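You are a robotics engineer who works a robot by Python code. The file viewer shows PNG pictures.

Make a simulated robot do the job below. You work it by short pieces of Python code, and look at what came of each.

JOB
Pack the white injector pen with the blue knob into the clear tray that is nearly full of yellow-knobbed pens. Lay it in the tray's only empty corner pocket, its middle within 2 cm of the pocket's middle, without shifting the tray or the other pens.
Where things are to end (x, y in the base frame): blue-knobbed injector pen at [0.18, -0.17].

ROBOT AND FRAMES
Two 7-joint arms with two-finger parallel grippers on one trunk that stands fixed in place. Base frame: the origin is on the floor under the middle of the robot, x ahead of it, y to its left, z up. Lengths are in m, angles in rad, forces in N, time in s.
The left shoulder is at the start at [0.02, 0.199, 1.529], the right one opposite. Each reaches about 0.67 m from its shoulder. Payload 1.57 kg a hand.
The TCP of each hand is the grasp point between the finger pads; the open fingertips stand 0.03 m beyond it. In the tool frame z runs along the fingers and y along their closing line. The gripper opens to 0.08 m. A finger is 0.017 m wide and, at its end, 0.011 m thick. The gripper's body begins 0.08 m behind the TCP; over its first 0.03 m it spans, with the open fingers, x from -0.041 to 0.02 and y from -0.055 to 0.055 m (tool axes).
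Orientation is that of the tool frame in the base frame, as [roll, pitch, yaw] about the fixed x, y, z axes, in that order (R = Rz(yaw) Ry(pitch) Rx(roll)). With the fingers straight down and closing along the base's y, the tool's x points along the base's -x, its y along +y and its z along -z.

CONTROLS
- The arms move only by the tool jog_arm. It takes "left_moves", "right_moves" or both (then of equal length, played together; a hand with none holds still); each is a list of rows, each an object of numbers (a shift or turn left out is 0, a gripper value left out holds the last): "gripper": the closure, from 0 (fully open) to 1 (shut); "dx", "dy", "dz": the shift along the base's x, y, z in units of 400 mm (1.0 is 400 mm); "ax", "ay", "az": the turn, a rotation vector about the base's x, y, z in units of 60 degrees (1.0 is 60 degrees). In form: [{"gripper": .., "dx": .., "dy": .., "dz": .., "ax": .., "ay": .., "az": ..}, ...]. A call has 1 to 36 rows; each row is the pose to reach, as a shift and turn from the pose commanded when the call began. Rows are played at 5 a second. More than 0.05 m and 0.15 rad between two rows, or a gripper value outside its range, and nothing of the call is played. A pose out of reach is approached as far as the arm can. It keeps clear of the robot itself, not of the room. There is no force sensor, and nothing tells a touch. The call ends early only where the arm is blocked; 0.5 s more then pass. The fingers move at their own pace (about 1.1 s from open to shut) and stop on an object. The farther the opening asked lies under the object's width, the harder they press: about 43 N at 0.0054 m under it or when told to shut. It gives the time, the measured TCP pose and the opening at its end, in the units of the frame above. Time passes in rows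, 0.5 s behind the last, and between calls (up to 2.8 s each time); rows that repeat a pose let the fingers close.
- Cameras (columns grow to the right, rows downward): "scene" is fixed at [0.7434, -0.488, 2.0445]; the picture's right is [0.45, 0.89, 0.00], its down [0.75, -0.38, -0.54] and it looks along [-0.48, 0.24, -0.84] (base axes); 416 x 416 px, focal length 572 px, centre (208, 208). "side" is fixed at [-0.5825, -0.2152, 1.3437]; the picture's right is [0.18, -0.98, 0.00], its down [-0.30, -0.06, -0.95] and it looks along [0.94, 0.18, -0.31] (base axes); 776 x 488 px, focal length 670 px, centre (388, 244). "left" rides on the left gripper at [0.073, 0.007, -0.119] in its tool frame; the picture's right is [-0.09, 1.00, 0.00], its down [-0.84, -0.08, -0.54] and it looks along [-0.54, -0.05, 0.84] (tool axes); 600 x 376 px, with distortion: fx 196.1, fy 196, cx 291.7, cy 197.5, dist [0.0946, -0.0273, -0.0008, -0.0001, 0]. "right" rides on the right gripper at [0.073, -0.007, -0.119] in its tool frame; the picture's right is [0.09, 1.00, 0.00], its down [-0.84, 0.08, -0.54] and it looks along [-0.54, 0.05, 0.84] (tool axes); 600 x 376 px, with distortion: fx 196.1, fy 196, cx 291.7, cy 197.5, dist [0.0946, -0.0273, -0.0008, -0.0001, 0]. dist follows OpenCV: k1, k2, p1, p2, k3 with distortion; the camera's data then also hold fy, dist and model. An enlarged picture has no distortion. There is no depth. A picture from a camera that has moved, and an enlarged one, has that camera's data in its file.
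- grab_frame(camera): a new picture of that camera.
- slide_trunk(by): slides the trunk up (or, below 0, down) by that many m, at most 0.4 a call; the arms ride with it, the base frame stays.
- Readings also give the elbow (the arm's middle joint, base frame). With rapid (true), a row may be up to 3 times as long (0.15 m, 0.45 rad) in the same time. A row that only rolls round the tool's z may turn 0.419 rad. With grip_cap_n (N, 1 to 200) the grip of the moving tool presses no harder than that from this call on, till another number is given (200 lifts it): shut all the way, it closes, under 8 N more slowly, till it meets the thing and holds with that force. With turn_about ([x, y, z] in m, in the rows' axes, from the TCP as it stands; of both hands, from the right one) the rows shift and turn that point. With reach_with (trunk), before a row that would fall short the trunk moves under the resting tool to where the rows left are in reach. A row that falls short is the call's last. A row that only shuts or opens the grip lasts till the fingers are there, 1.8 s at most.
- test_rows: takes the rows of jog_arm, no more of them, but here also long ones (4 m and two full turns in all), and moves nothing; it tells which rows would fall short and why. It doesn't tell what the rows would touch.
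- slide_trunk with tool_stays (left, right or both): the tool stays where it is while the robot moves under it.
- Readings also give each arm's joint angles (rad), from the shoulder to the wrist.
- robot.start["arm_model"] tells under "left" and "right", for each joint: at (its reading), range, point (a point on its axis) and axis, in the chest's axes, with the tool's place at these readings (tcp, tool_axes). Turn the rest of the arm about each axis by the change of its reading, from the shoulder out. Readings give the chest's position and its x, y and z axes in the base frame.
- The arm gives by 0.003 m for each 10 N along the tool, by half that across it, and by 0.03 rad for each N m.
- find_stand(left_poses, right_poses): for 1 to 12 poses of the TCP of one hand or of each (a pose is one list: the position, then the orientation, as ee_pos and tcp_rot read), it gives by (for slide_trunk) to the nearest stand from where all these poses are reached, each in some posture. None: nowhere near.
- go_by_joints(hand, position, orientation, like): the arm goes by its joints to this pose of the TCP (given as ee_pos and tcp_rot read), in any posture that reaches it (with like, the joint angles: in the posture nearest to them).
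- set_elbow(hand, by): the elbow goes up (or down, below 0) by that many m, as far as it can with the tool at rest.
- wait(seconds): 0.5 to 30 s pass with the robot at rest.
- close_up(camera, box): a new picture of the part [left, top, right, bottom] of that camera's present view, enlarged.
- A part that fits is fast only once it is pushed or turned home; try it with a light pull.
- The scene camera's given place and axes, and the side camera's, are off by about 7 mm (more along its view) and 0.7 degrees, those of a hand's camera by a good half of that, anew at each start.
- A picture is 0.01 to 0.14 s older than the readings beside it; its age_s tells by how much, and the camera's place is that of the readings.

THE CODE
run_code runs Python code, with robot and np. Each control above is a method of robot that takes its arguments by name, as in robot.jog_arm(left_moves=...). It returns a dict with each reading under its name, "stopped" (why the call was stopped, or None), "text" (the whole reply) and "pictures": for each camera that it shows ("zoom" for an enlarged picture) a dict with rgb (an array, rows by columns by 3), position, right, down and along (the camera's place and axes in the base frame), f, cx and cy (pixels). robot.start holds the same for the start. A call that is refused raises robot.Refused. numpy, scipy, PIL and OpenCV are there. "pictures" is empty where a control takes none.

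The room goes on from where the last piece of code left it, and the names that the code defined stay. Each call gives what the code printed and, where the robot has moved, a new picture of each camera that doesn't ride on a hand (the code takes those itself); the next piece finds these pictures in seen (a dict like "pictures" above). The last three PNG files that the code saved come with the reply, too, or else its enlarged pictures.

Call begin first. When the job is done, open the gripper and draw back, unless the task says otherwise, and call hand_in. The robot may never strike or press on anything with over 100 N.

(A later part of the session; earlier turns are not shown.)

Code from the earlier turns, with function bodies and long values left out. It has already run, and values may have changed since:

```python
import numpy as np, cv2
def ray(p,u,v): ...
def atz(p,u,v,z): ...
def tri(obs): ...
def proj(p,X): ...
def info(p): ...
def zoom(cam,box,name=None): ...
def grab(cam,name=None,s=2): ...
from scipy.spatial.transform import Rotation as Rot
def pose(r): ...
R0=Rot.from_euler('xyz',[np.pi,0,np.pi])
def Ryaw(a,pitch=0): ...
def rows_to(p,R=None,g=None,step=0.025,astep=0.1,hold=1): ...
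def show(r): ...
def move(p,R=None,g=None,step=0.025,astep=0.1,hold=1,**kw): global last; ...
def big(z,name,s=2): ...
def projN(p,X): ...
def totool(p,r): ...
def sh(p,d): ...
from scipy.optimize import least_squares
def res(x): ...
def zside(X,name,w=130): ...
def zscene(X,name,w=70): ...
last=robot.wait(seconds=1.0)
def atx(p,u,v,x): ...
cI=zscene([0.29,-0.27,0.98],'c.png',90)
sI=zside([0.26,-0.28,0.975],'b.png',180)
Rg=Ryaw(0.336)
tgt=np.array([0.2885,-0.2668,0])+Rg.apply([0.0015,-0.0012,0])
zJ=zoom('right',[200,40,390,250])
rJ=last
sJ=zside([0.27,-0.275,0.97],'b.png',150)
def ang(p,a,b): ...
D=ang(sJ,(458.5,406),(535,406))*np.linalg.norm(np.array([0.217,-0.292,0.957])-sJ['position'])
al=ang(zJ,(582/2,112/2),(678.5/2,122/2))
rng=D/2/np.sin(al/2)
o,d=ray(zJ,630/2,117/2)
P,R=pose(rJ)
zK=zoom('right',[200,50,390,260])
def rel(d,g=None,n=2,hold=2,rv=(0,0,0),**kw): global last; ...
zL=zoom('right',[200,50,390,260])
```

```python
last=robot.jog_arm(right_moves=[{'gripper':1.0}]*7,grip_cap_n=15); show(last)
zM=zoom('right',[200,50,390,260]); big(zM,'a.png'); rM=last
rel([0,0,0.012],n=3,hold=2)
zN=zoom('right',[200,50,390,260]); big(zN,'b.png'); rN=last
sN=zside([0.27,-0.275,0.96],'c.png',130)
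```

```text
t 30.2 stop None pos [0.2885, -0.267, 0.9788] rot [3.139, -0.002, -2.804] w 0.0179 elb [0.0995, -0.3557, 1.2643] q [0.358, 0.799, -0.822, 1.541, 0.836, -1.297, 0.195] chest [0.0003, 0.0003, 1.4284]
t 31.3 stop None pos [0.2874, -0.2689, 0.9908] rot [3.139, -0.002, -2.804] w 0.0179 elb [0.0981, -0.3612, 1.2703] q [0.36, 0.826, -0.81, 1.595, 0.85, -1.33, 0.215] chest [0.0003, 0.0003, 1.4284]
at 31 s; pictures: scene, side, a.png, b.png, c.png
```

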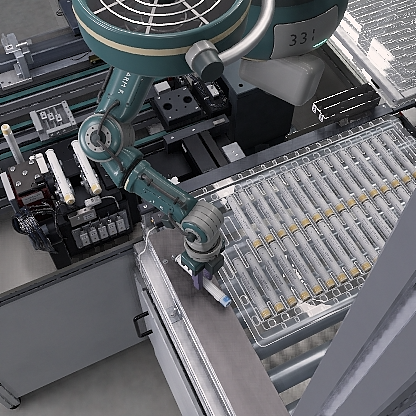

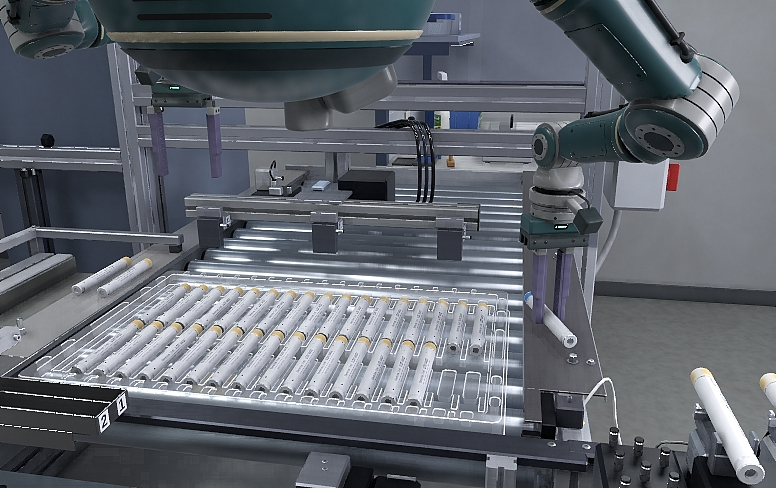

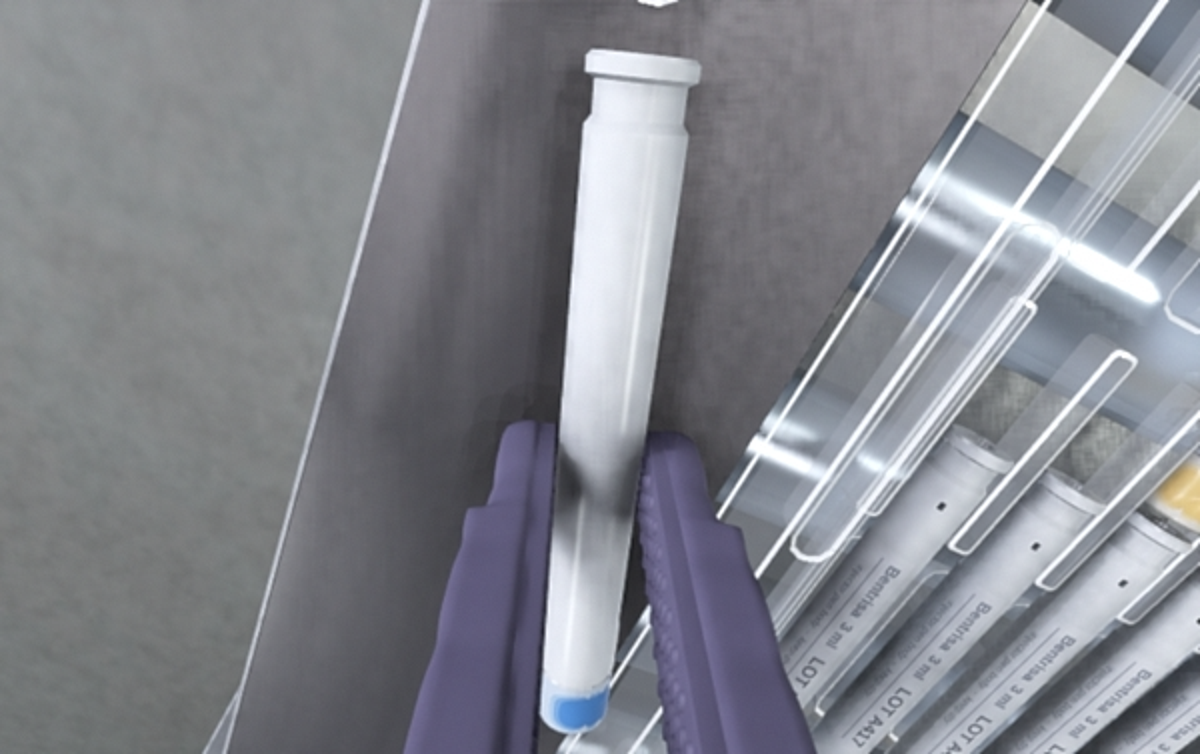

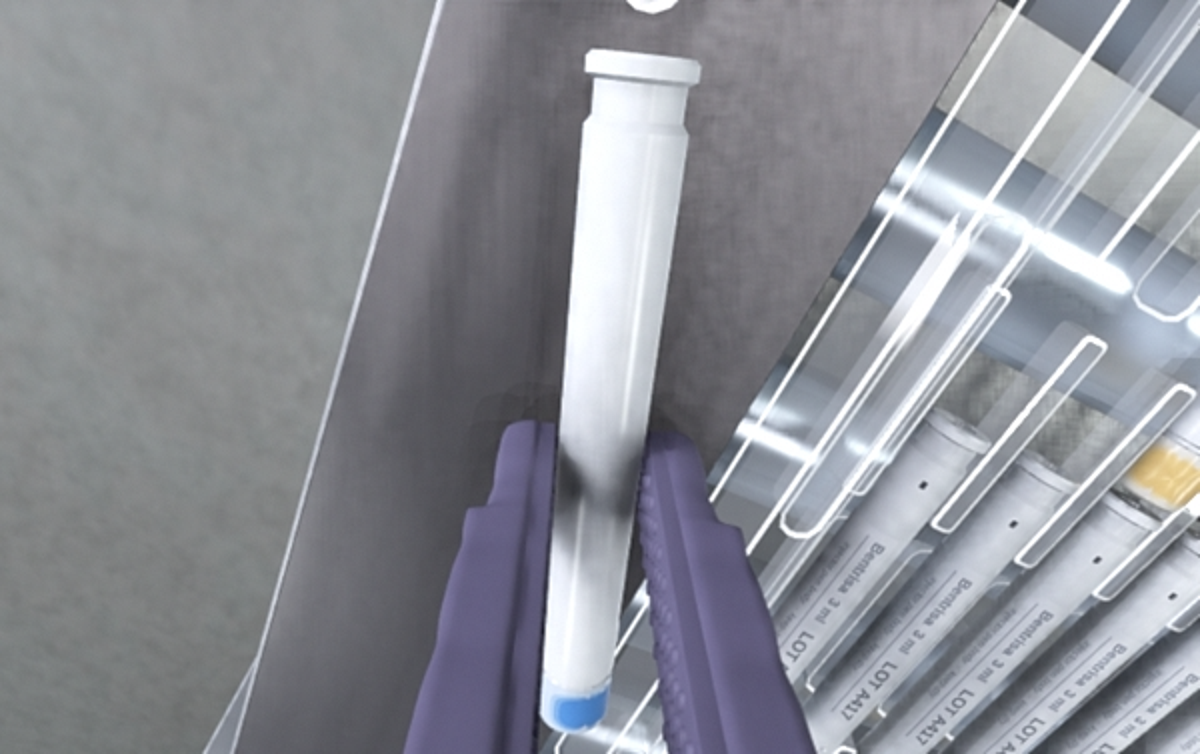

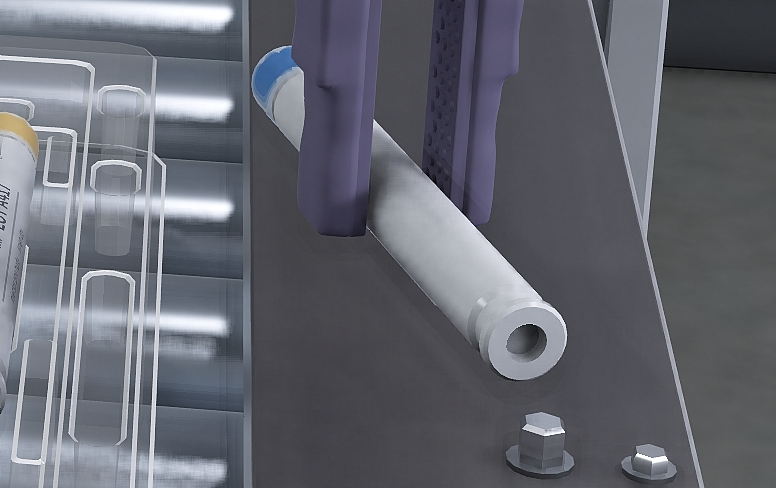

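```python
tN=totool(zN,rN)
sil2=[(582,145),(686,155),(569,300),(663,310),(561,400),(651,405),(549,580),(624,585)]
def res(x):
    a=np.array([0.07,x[0],x[1]]);b=np.array([-0.07,x[2],x[1]]);t=(b-a)/np.linalg.norm(b-a);out=[]
    for u,v in sil2:
        o,d=ray(tN,u/2,v/2);n=np.cross(d,t);n/=np.linalg.norm(n);out.append(abs((o-a)@n)-0.0091)
    return out
s=least_squares(res,[0,0.016,0.001]); print(s.x,np.round(s.fun,4))
for zz in (s.x[1],0.0155):
    print(zz,'tip',atz(tN,644/2,54/2,zz),'knob',atz(tN,571/2,732/2,zz-0.008))
move([0.2874,-0.2689,1.03],Rg,step=0.012,hold=0)
move([0.179,-0.1735,1.02],Ryaw(0.0),step=0.015,astep=0.05,hold=3)
zO=zoom('right',[200,50,390,260]); big(zO,'a.png'); rO=last
sO=zside([0.14,-0.165,0.96],'b.png',180)
cO=zscene([0.18,-0.17,0.96],'c.png',100)
```

```text
[0.00145562 0.0207494  0.00211421] [-0.0002 -0.      0.0001 -0.0002  0.0002  0.0002 -0.0001  0.    ]
0.020749399597207088 tip [0.07407276 0.00144331 0.0207494 ] knob [-0.07772504  0.00192186  0.0127494 ]
0.0155 tip [0.07404339 0.00111408 0.0155    ] knob [-0.07171134  0.00155359  0.0075    ]
t 32.5 stop None pos [0.2864, -0.2679, 1.0303] rot [-3.14, 0.0, -2.805] w 0.0179 elb [0.1008, -0.3773, 1.2914] q [0.403, 0.92, -0.805, 1.761, 0.925, -1.424, 0.288] chest [0.0003, 0.0003, 1.4284]
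t 35.2 stop None pos [0.1816, -0.1748, 1.0212] rot [3.141, -0.004, 3.141] w 0.0179 elb [0.0575, -0.3608, 1.2479] q [0.113, 0.803, -0.892, 2.194, 0.569, -1.581, 1.031] chest [0.0003, 0.0003, 1.4284]
at 35 s; pictures: scene, side, a.png, b.png, c.png
```

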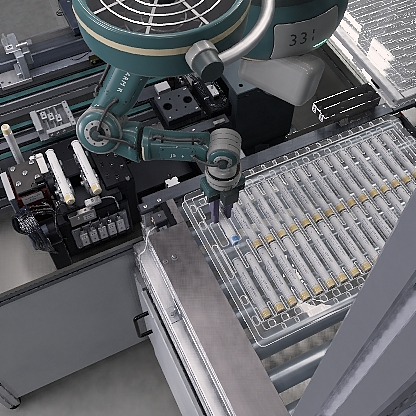

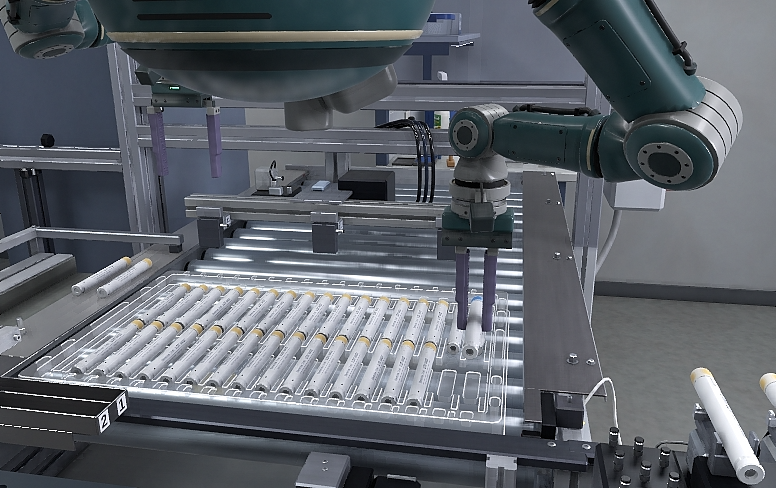

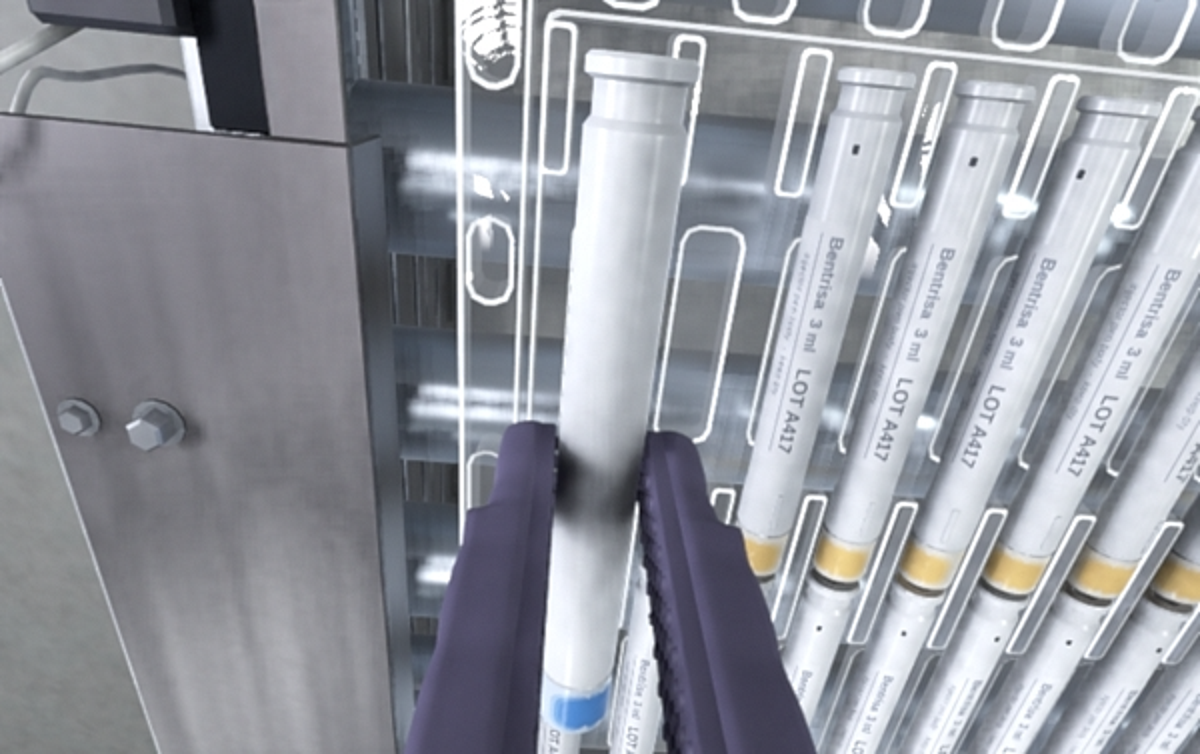

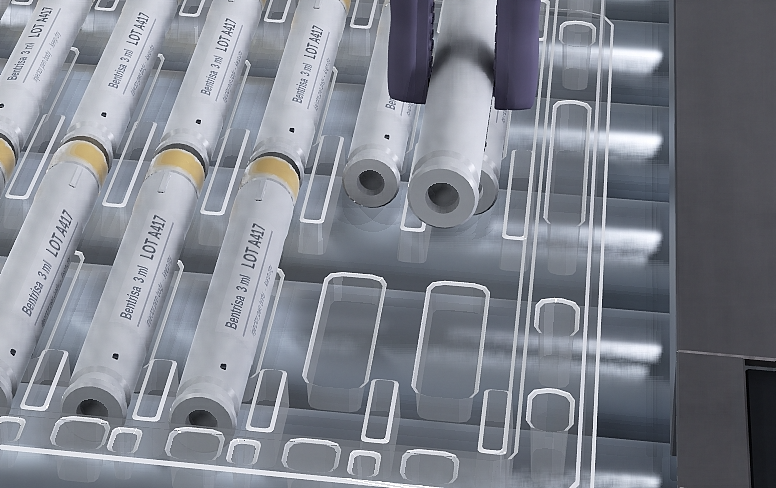

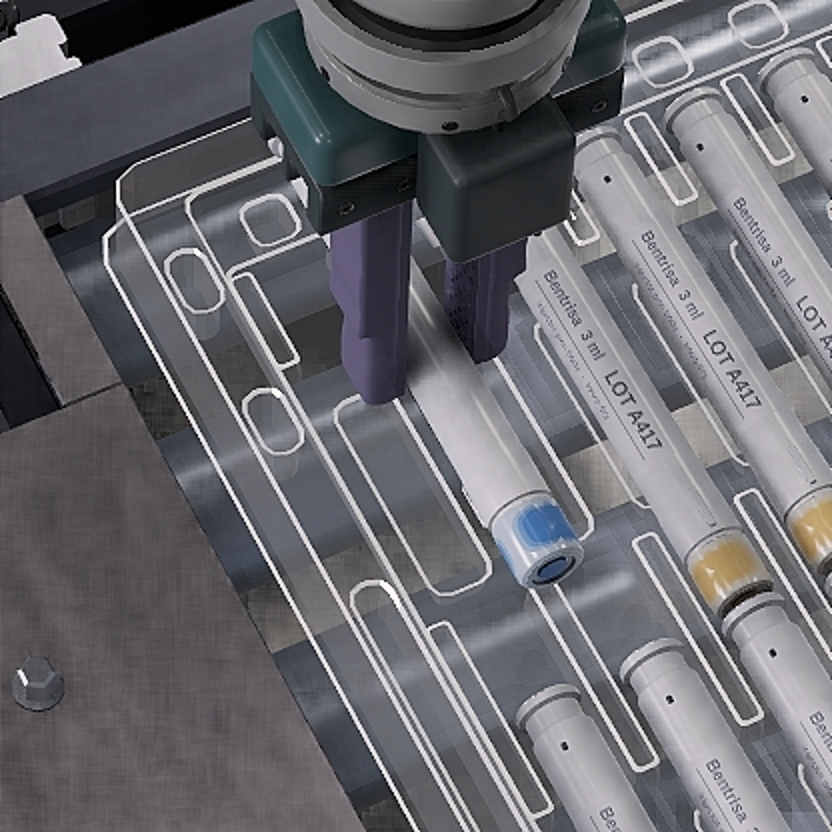

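```python
th=np.radians(15)
Rp=Rot.from_euler('z',0.005)*Rot.from_euler('x',-th)*R0
print(robot.test_rows(right_moves=rows_to([0.179,-0.167,0.95],Rp))['text'])
move([0.179,-0.167,1.0],Rp,step=0.01,astep=0.05,hold=0)
move([0.179,-0.167,0.978],Rp,step=0.006,astep=0.05,hold=3)
zP=zoom('right',[200,40,420,260]); big(zP,'a.png'); rP=last
sP=zside([0.14,-0.16,0.94],'b.png',130)
cP=zscene([0.185,-0.16,0.94],'c.png',90)
```

```text
every row is in reach
t 36.9 stop None pos [0.1784, -0.1673, 0.9997] rot [-2.879, 0.009, -3.129] w 0.0179 elb [0.0728, -0.3085, 1.2208] q [0.187, 0.569, -1.08, 2.028, 0.3, -1.827, 1.103] chest [0.0003, 0.0003, 1.4284]
t 38.3 stop None pos [0.1784, -0.168, 0.9776] rot [-2.882, 0.003, -3.14] w 0.0179 elb [0.071, -0.3055, 1.2163] q [0.173, 0.55, -1.087, 1.923, 0.283, -1.737, 1.091] chest [0.0003, 0.0003, 1.4284]
at 38 s; pictures: scene, side, a.png, b.png, c.png
```

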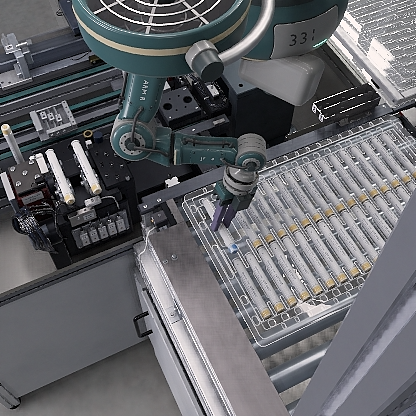

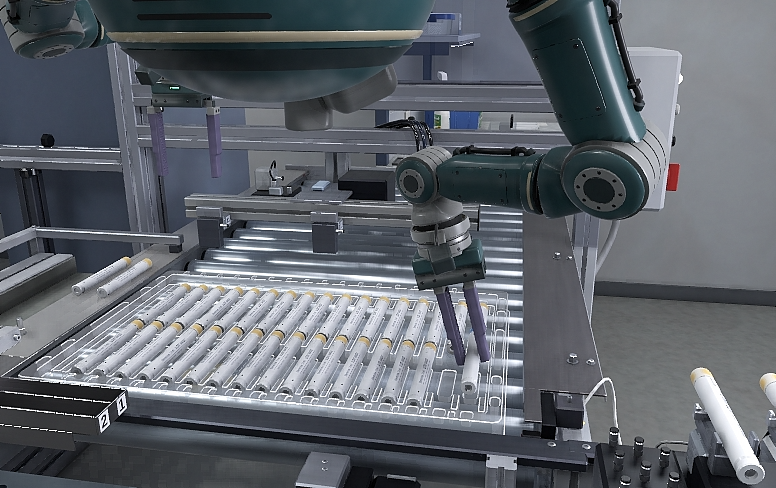

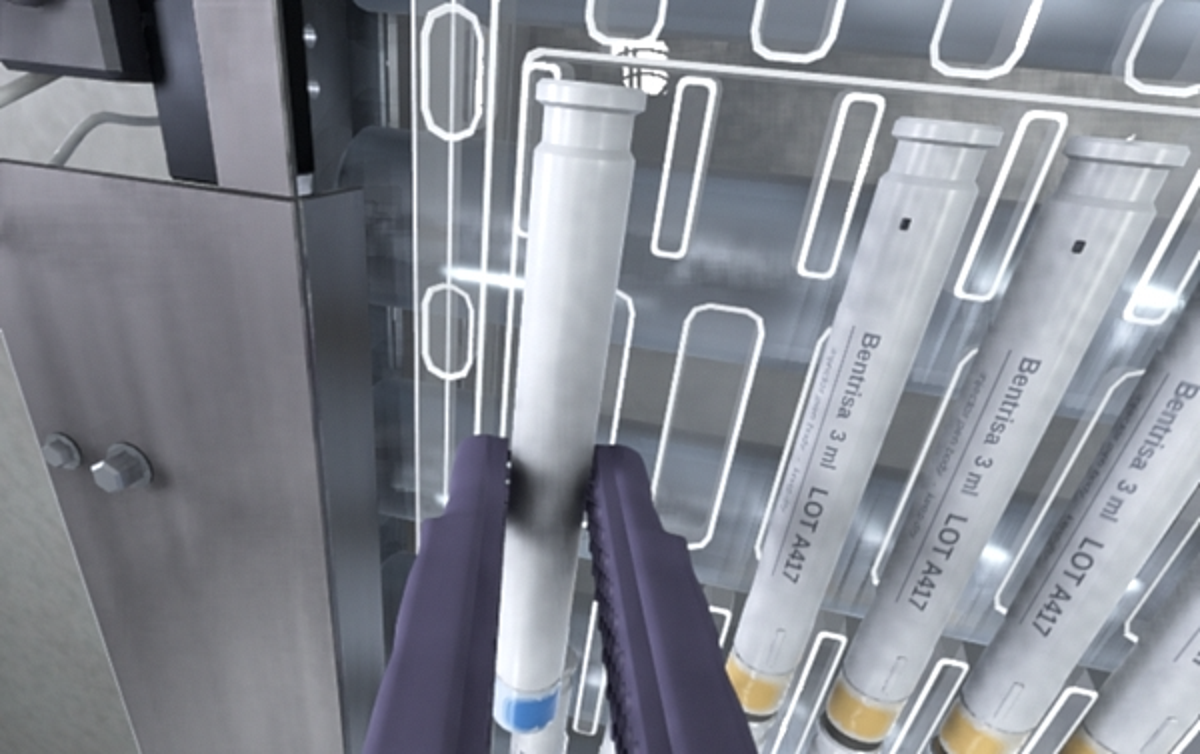

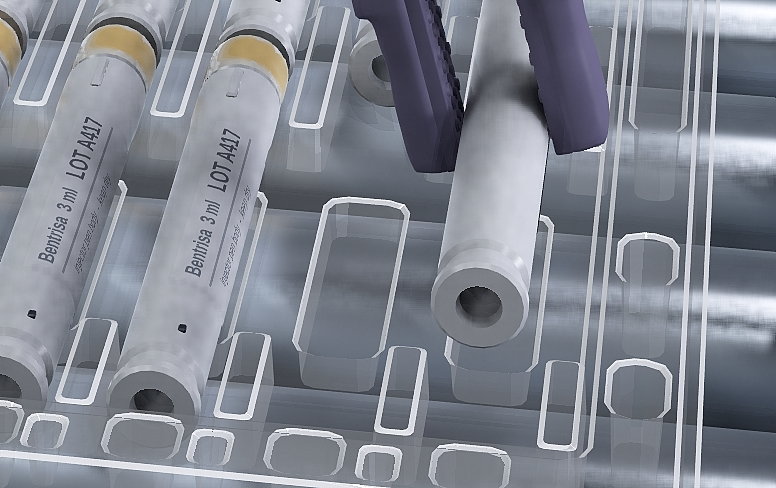

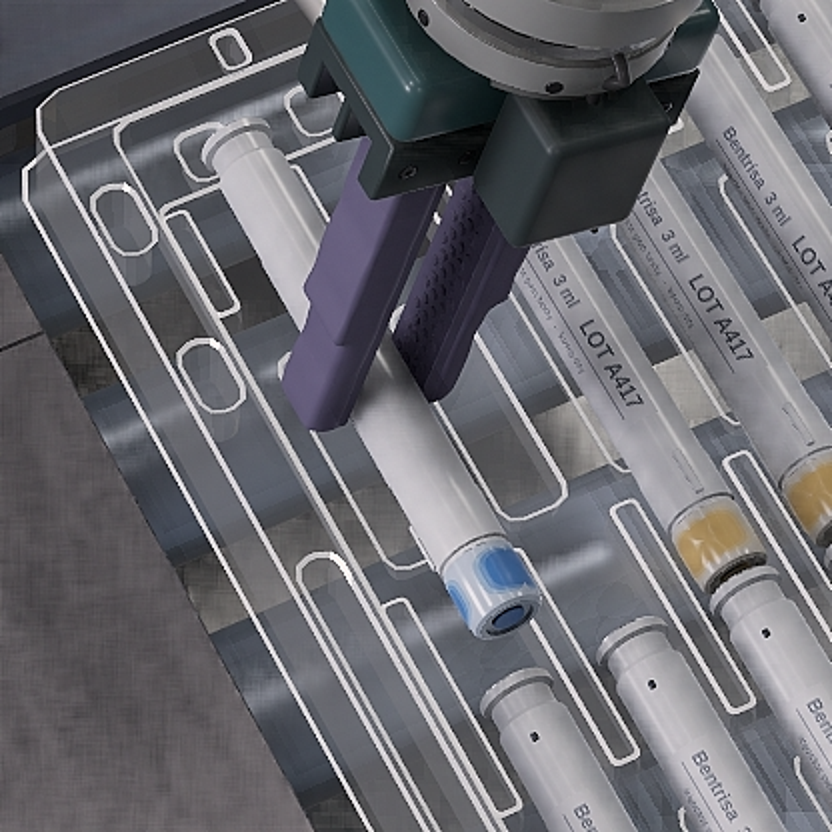

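```python
P,R=pose(rP); tP=totool(zP,rP)
def held(z,r,u,v,zt=0.018):
    P,R=pose(r); return P+R.apply(atz(totool(z,r),u/2,v/2,zt))
ht=held(zP,rP,591,82); h1=held(zP,rP,(533+631)/2,175); h2=held(zP,rP,(501+571)/2,620); hk=held(zP,rP,525,733,0.010)
print('held tip',ht,'axis',h1,h2,'knob',hk,'yaw',np.arctan2(*(h2-h1)[[1,0]]))
print('pen3 tip',atz(zP,947/2,120/2,0.930),'pen4 tip',atz(zP,1128/2,142/2,0.930))
a=atz(zP,(876+974)/4,200/2,0.930); b=atz(zP,(738+806)/4,640/2,0.930); print('pen3 axis',a,b,np.arctan2(*(b-a)[[1,0]]))
for k,(u,v) in {'rib0 near':(543,64),'rib1 near':(698,80),'rib1 far':(668,257),'rib2 near':(864,96),'wall':(620,61),'ribM1 far':(586,732)}.items(): print(k,atz(zP,u/2,v/2,0.9325))
print('mid1',atz(zP,724/2,308/2,0.9215))
print('side: held',atx(sP,479,306,0.104),'pen3',atx(sP,152,409,0.104),'rib1',atx(sP,393,433,0.102),'rib0',atx(sP,555,447,0.102),'rib2',atx(sP,232,417,0.102))
print('fixed tri held tip',tri([(sP,479,306),(cP,237/2,143/2)]))
print('scene held knob',atz(cP,507/2,617/2,0.955),'pen3 knob',atz(cP,738/2,574/2,0.9233),'far pen0 tip',atz(cP,517/2,692/2,0.9233),'far pen2 tip',atz(cP,745/2,588/2,0.9233))
```

```text
held tip [ 0.10410565 -0.17177512  0.9597242 ] axis [ 0.11794579 -0.17151988  0.95970379] [ 0.22014722 -0.17036016  0.95974563] knob [ 0.25338931 -0.16824949  0.96757623] yaw 0.011346923838156097
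pen3 tip [ 0.10377183 -0.10966686  0.93      ] pen4 tip [ 0.10408992 -0.07891599  0.93      ]
pen3 axis [ 0.11724863 -0.10852366  0.93      ] [ 0.23187713 -0.10717272  0.93      ] 0.011784823292903595
rib0 near [ 0.10184524 -0.18733051  0.9325    ]
rib1 near [ 0.10175468 -0.15631605  0.9325    ]
rib1 far [ 0.13419222 -0.15582859  0.9325    ]
rib2 near [ 0.10149115 -0.12561288  0.9325    ]
wall [ 0.10003446 -0.17191043  0.9325    ]
ribM1 far [ 0.28581412 -0.15404177  0.9325    ]
mid1 [ 0.14551762 -0.14141913  0.9215    ]
side: held [ 0.104      -0.18029118  0.94912963] pen3 [ 0.104      -0.11708618  0.91941807] rib1 [ 0.102      -0.16479863  0.92067263] rib0 [ 0.102      -0.19610024  0.92115431] rib2 [ 0.102      -0.1332272   0.92065291]
fixed tri held tip (array([ 0.10133774, -0.17387101,  0.95258888]), [0.0068, 0.0068])
scene held knob [ 0.24907648 -0.17121014  0.955     ] pen3 knob [ 0.24967026 -0.10672416  0.9233    ] far pen0 tip [ 0.25354222 -0.16949666  0.9233    ] far pen2 tip [ 0.25376811 -0.10712917  0.9233    ]
at 38 s; pictures: none, as the robot has not moved
```

```python
print('outer corner',atx(sP,607,138,0.172),'inner corner',atx(sP,416,170,0.172))
print('rim inner top',atz(sP,611,180,0.9445-0.0108),atz(sP,621,80,0.9445-0.0108),'step',atz(sP,592,280,0.933-0.0108),atz(sP,603,160,0.933-0.0108))
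rel([0,0.001,-0.018],n=5,hold=3)
zQ=zoom('right',[200,40,420,260]); big(zQ,'a.png'); rQ=last
sQ=zside([0.14,-0.16,0.94],'b.png',130)
cQ=zscene([0.185,-0.16,0.94],'c.png',90)
```

```text
outer corner [ 0.172      -0.20169251  0.95200132] inner corner [ 0.172      -0.16254825  0.94073719]
rim inner top [ 0.18837228 -0.20269466  0.9337    ] [ 0.23547794 -0.20297321  0.9337    ] step [ 0.16576832 -0.20024472  0.9222    ] [ 0.21888863 -0.20023281  0.9222    ]
t 40.0 stop None pos [0.1779, -0.1675, 0.9611] rot [-2.874, -0.002, -3.138] w 0.0179 elb [0.0681, -0.297, 1.2151] q [0.169, 0.52, -1.103, 1.834, 0.262, -1.681, 1.082] chest [0.0003, 0.0003, 1.4284]
at 40 s; pictures: scene, side, a.png, b.png, c.png
```

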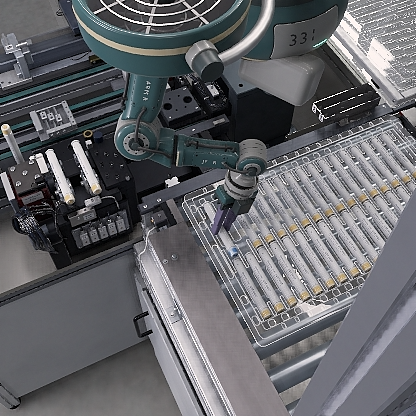

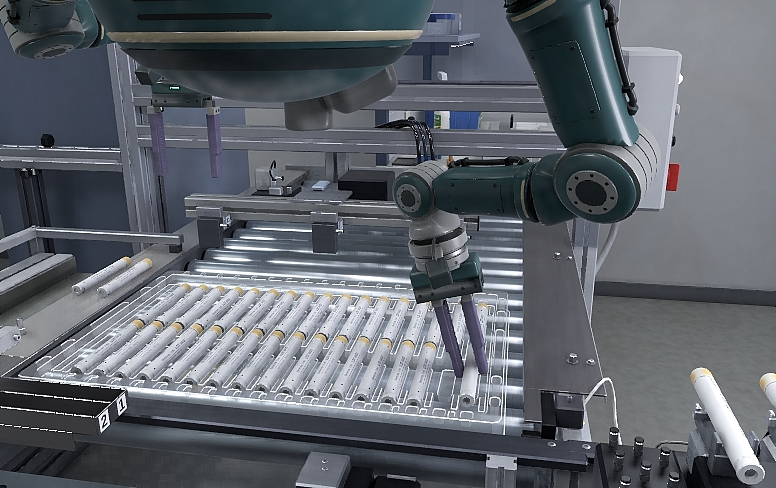

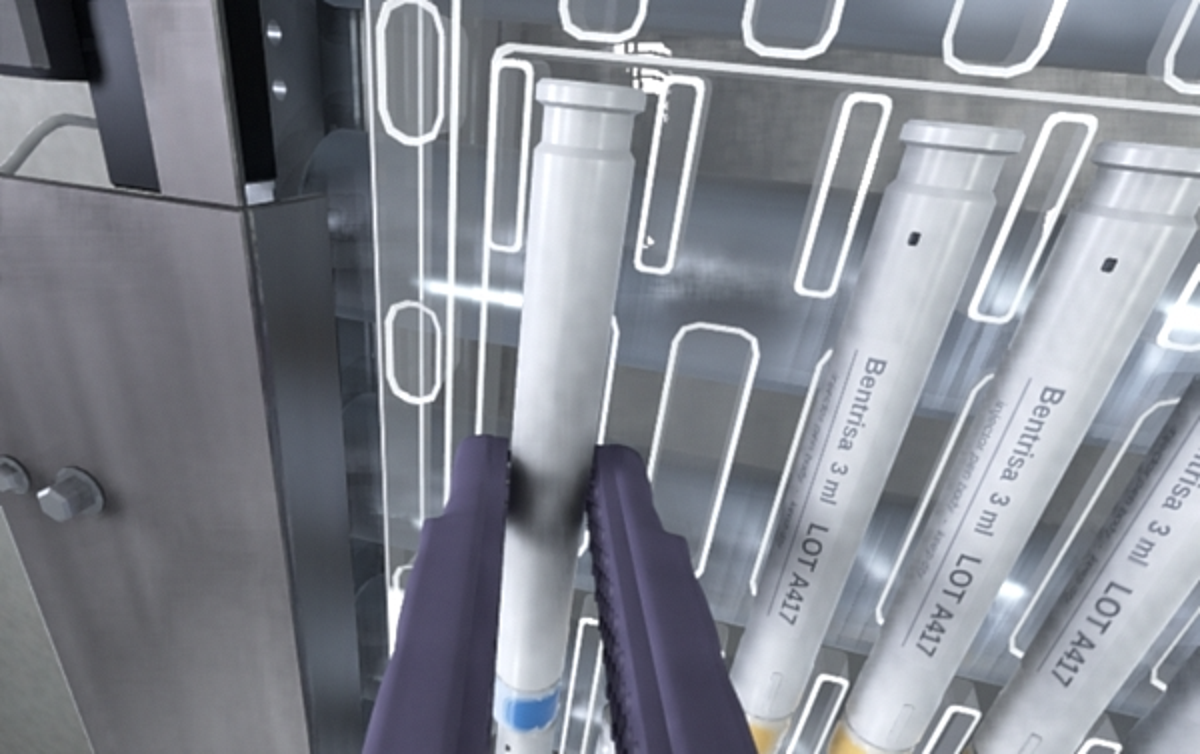

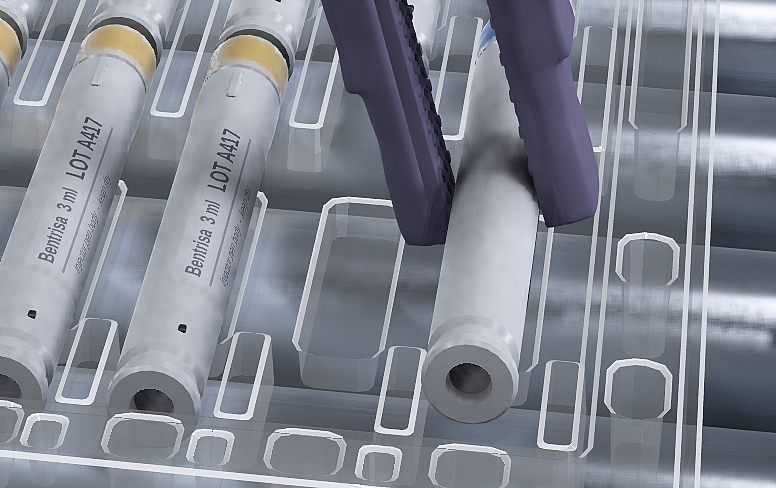

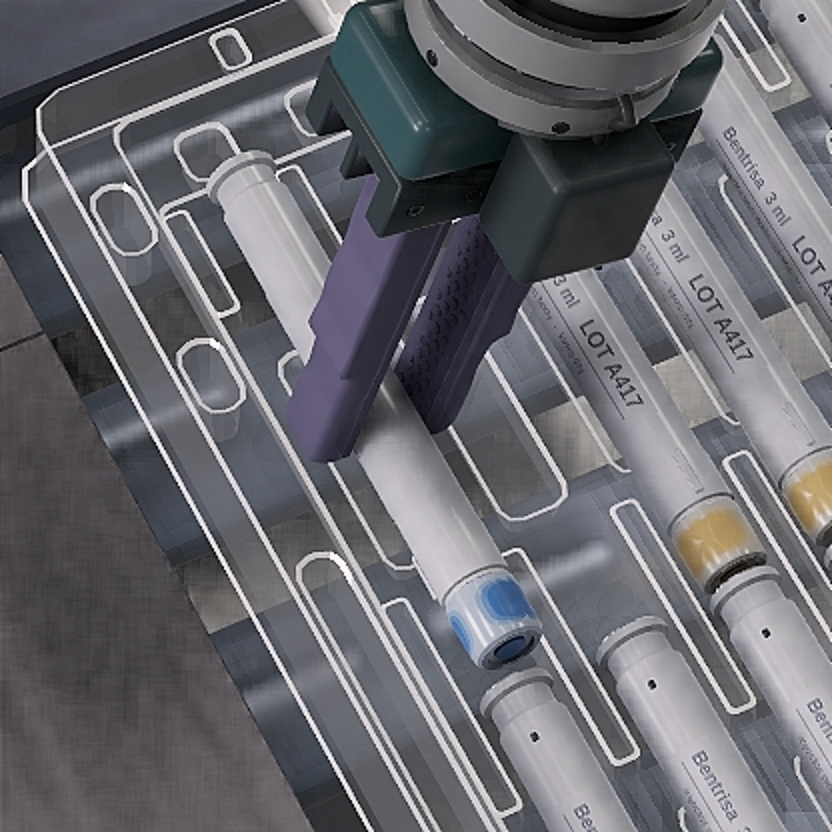

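```python
def report(sv,zv,rv,tip,oc,ic):
    h=atx(sv,*tip,0.104); print('pen dy to pocket centre, dz to seat',h[1]+0.18045,h[2]-0.9194)
    print('outer',atx(sv,*oc,0.172),' rim wall y -0.2026 top .9337; step y -0.2002 z .9222')
    print('inner',atx(sv,*ic,0.172),' floor .9107')
report(sQ,zQ,rQ,(469,380),(598,210),(408,244))
print('held tip',held(zQ,rQ,591,82),'pen3 tip',atz(zQ,963/2,123/2,0.930),'rib0',atz(zQ,515/2,62/2,0.9325),'rib1',atz(zQ,684/2,79/2,0.9325),'wall',atz(zQ,600/2,56/2,0.9325))
```

```text
pen dy to pocket centre, dz to seat 0.001487313852850669 0.01339677670284356
outer [ 0.172      -0.2006136   0.93518732]  rim wall y -0.2026 top .9337; step y -0.2002 z .9222
inner [ 0.172     -0.1614237  0.9231871]  floor .9107
held tip [ 0.10382655 -0.17229144  0.94382458] pen3 tip [ 0.10363962 -0.11187688  0.93      ] rib0 [ 0.10199746 -0.18894602  0.9325    ] rib1 [ 0.10180614 -0.15840493  0.9325    ] wall [ 0.09979834 -0.1735605   0.9325    ]
at 40 s; pictures: none, as the robot has not moved
```

```python
rel([0,0.0005,-0.0095],n=5,hold=3)
zR=zoom('right',[200,40,420,260]); big(zR,'a.png'); rR=last
sR=zside([0.14,-0.16,0.94],'b.png',130)
cR=zscene([0.185,-0.16,0.94],'c.png',90)
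```

```text
t 41.7 stop None pos [0.1783, -0.1659, 0.95] rot [-2.874, -0.003, -3.138] w 0.0179 elb [0.0682, -0.2924, 1.2125] q [0.166, 0.504, -1.11, 1.78, 0.248, -1.639, 1.079] chest [0.0003, 0.0002, 1.4284]
at 42 s; pictures: scene, side, a.png, b.png, c.png
```

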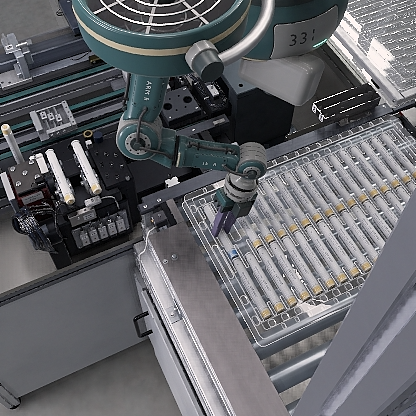

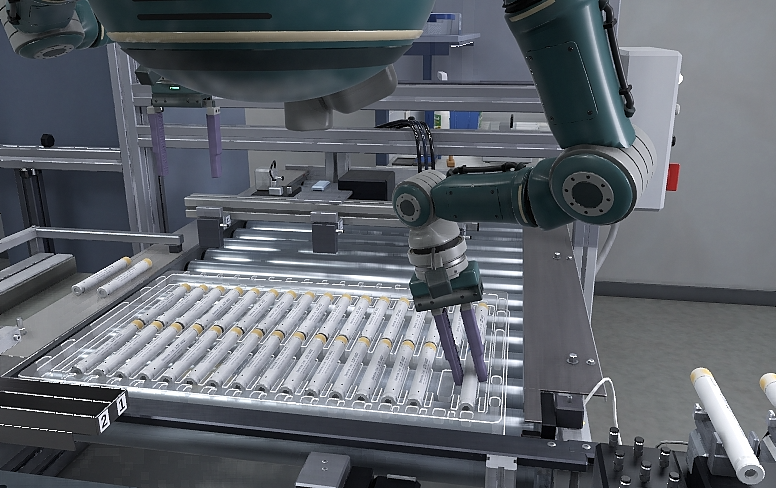

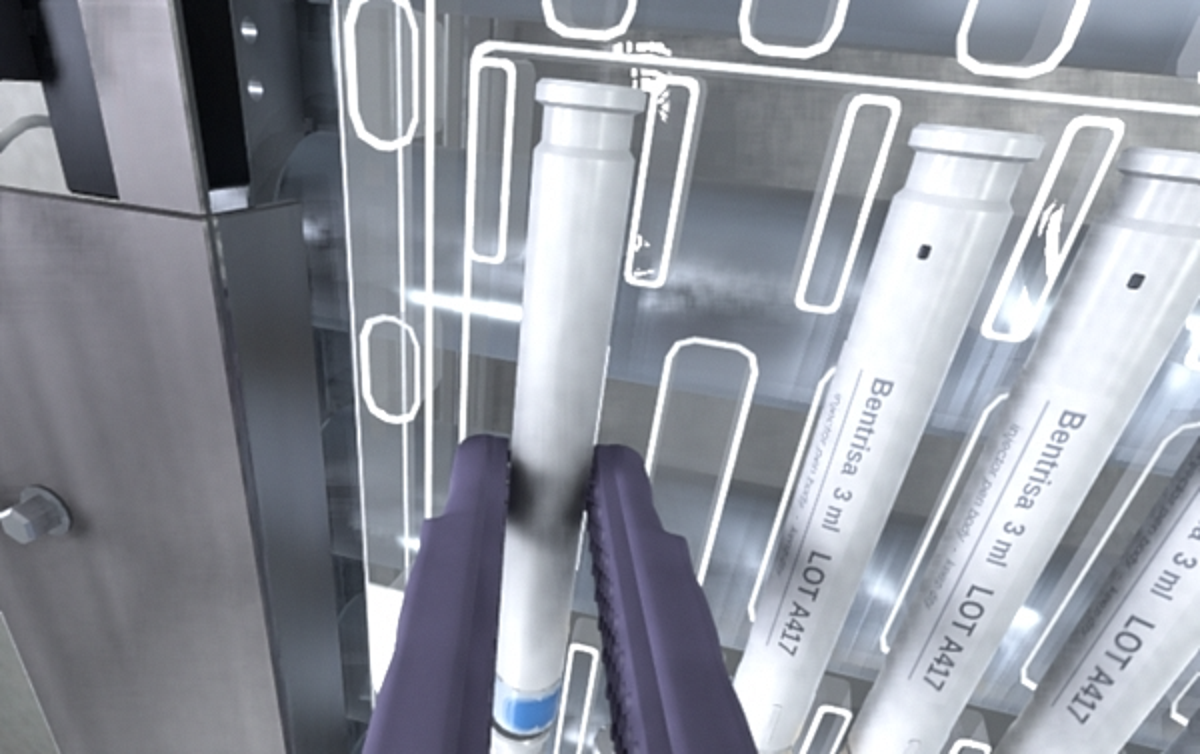

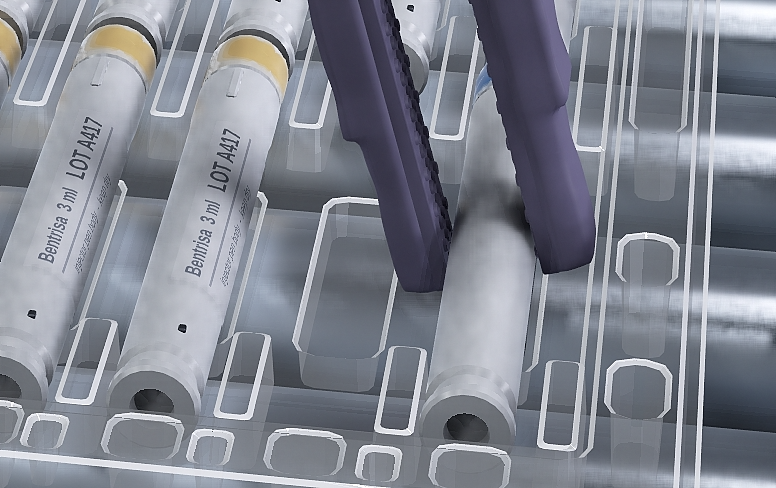

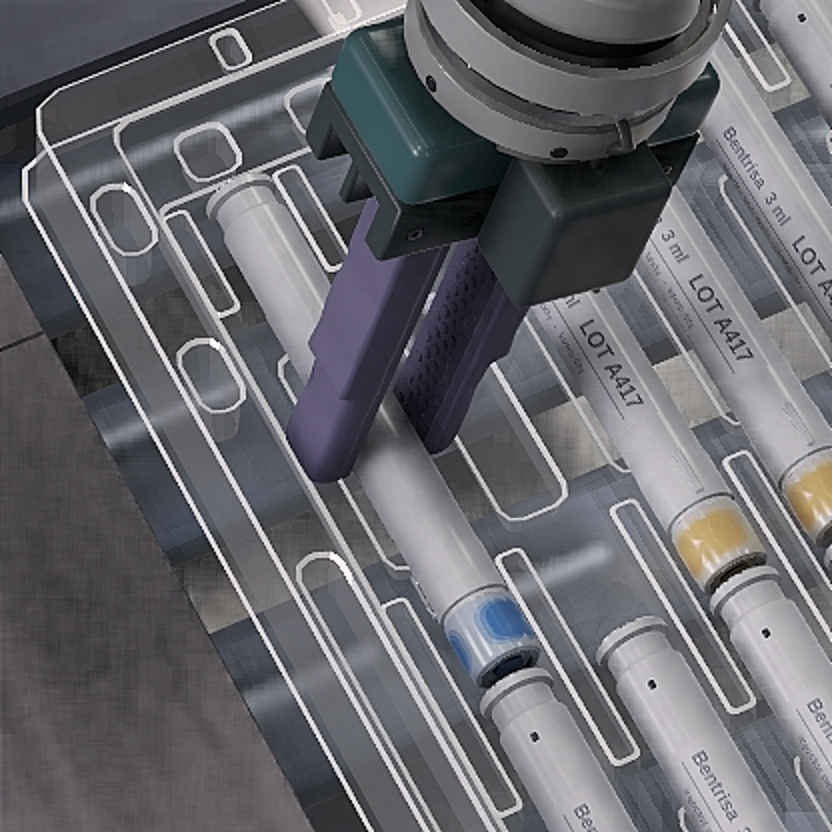

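```python
report(sR,zR,rR,(466,430),(594,256),(403,291))
last=robot.jog_arm(right_moves=[{'gripper':0.73}]*4); show(last)
zS=zoom('right',[200,40,420,260]); big(zS,'a.png'); rS=last
sS=zside([0.14,-0.16,0.94],'b.png',130)
cS=zscene([0.185,-0.16,0.94],'c.png',90)
```

```text
pen dy to pocket centre, dz to seat 0.0016697812738440398 0.002316546488668081
outer [ 0.172      -0.20027824  0.92436781]  rim wall y -0.2026 top .9337; step y -0.2002 z .9222
inner [ 0.172      -0.16071874  0.91191981]  floor .9107
t 42.7 stop None pos [0.1784, -0.1661, 0.9501] rot [-2.874, -0.002, -3.138] w 0.0213 elb [0.0682, -0.2924, 1.2125] q [0.166, 0.504, -1.11, 1.78, 0.248, -1.641, 1.079] chest [0.0003, 0.0002, 1.4284]
at 43 s; pictures: scene, side, a.png, b.png, c.png
```

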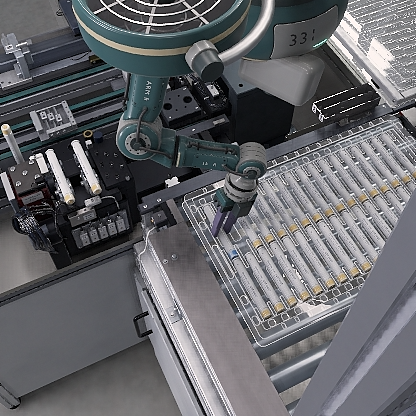

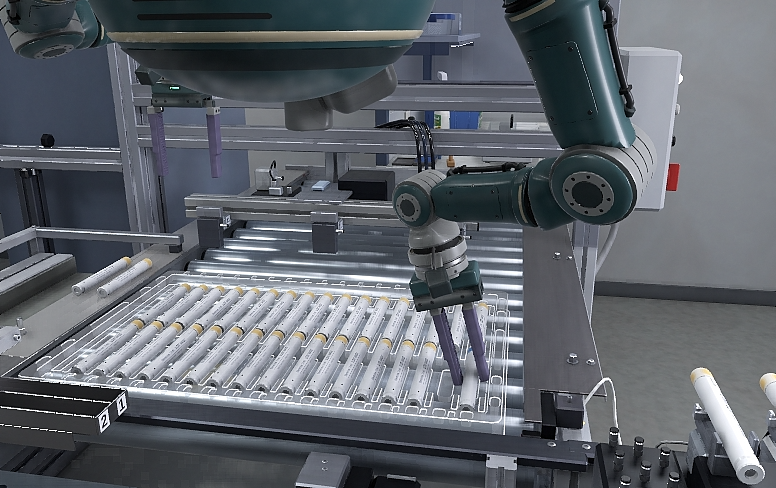

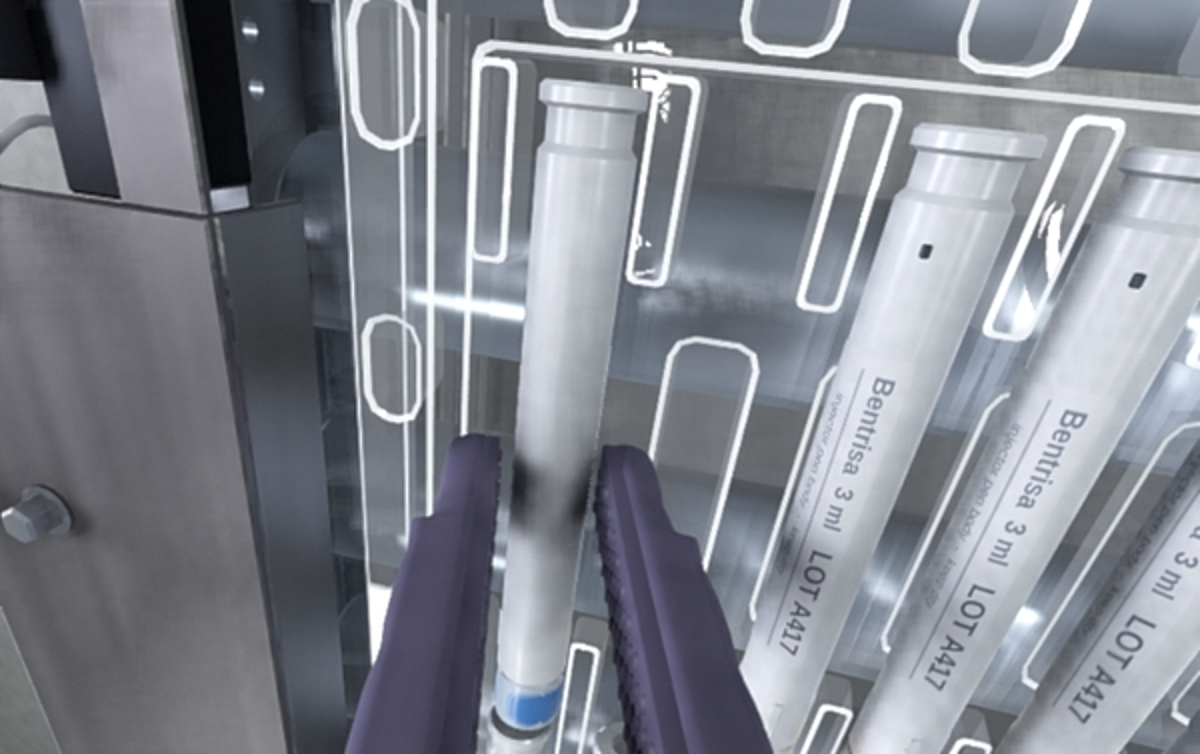

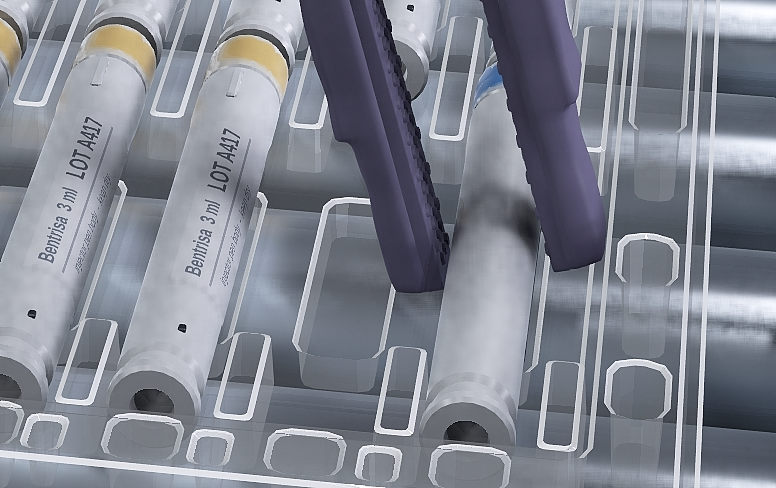

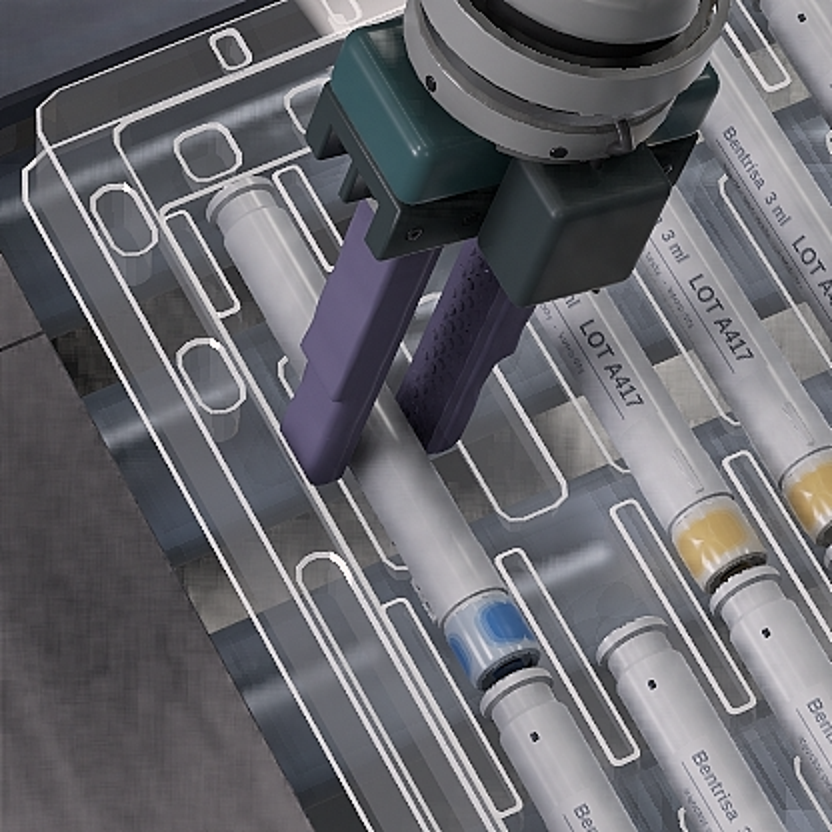

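```python
rel([0,0.035*np.sin(th),0.035*np.cos(th)],n=9,hold=1)
move([0.18,-0.165,1.05],R0,step=0.015,astep=0.06,hold=1)
move([0.18,-0.172,1.06],R0,g=0.0,hold=5)
zT=zoom('right',[220,30,420,230]); big(zT,'a.png'); rT=last
sT=zside([0.14,-0.16,0.94],'b.png',130)
cT=zscene([0.185,-0.16,0.94],'c.png',90)
```

```text
t 44.9 stop None pos [0.1799, -0.1548, 0.9828] rot [-2.874, -0.002, -3.138] w 0.0217 elb [0.0739, -0.2904, 1.2145] q [0.185, 0.499, -1.089, 1.923, 0.271, -1.798, 1.093] chest [0.0003, 0.0003, 1.4284]
t 46.4 stop None pos [0.1787, -0.1662, 1.0515] rot [3.14, 0.0, 3.137] w 0.0217 elb [0.06, -0.3536, 1.249] q [0.133, 0.785, -0.853, 2.316, 0.606, -1.723, 1.082] chest [0.0003, 0.0003, 1.4282]
t 47.7 stop None pos [0.1805, -0.1712, 1.0595] rot [3.139, -0.001, -3.137] w 0.0801 elb [0.0601, -0.3571, 1.2535] q [0.14, 0.813, -0.827, 2.347, 0.642, -1.737, 1.075] chest [0.0003, 0.0003, 1.4282]
at 48 s; pictures: scene, side, a.png, b.png, c.png
```

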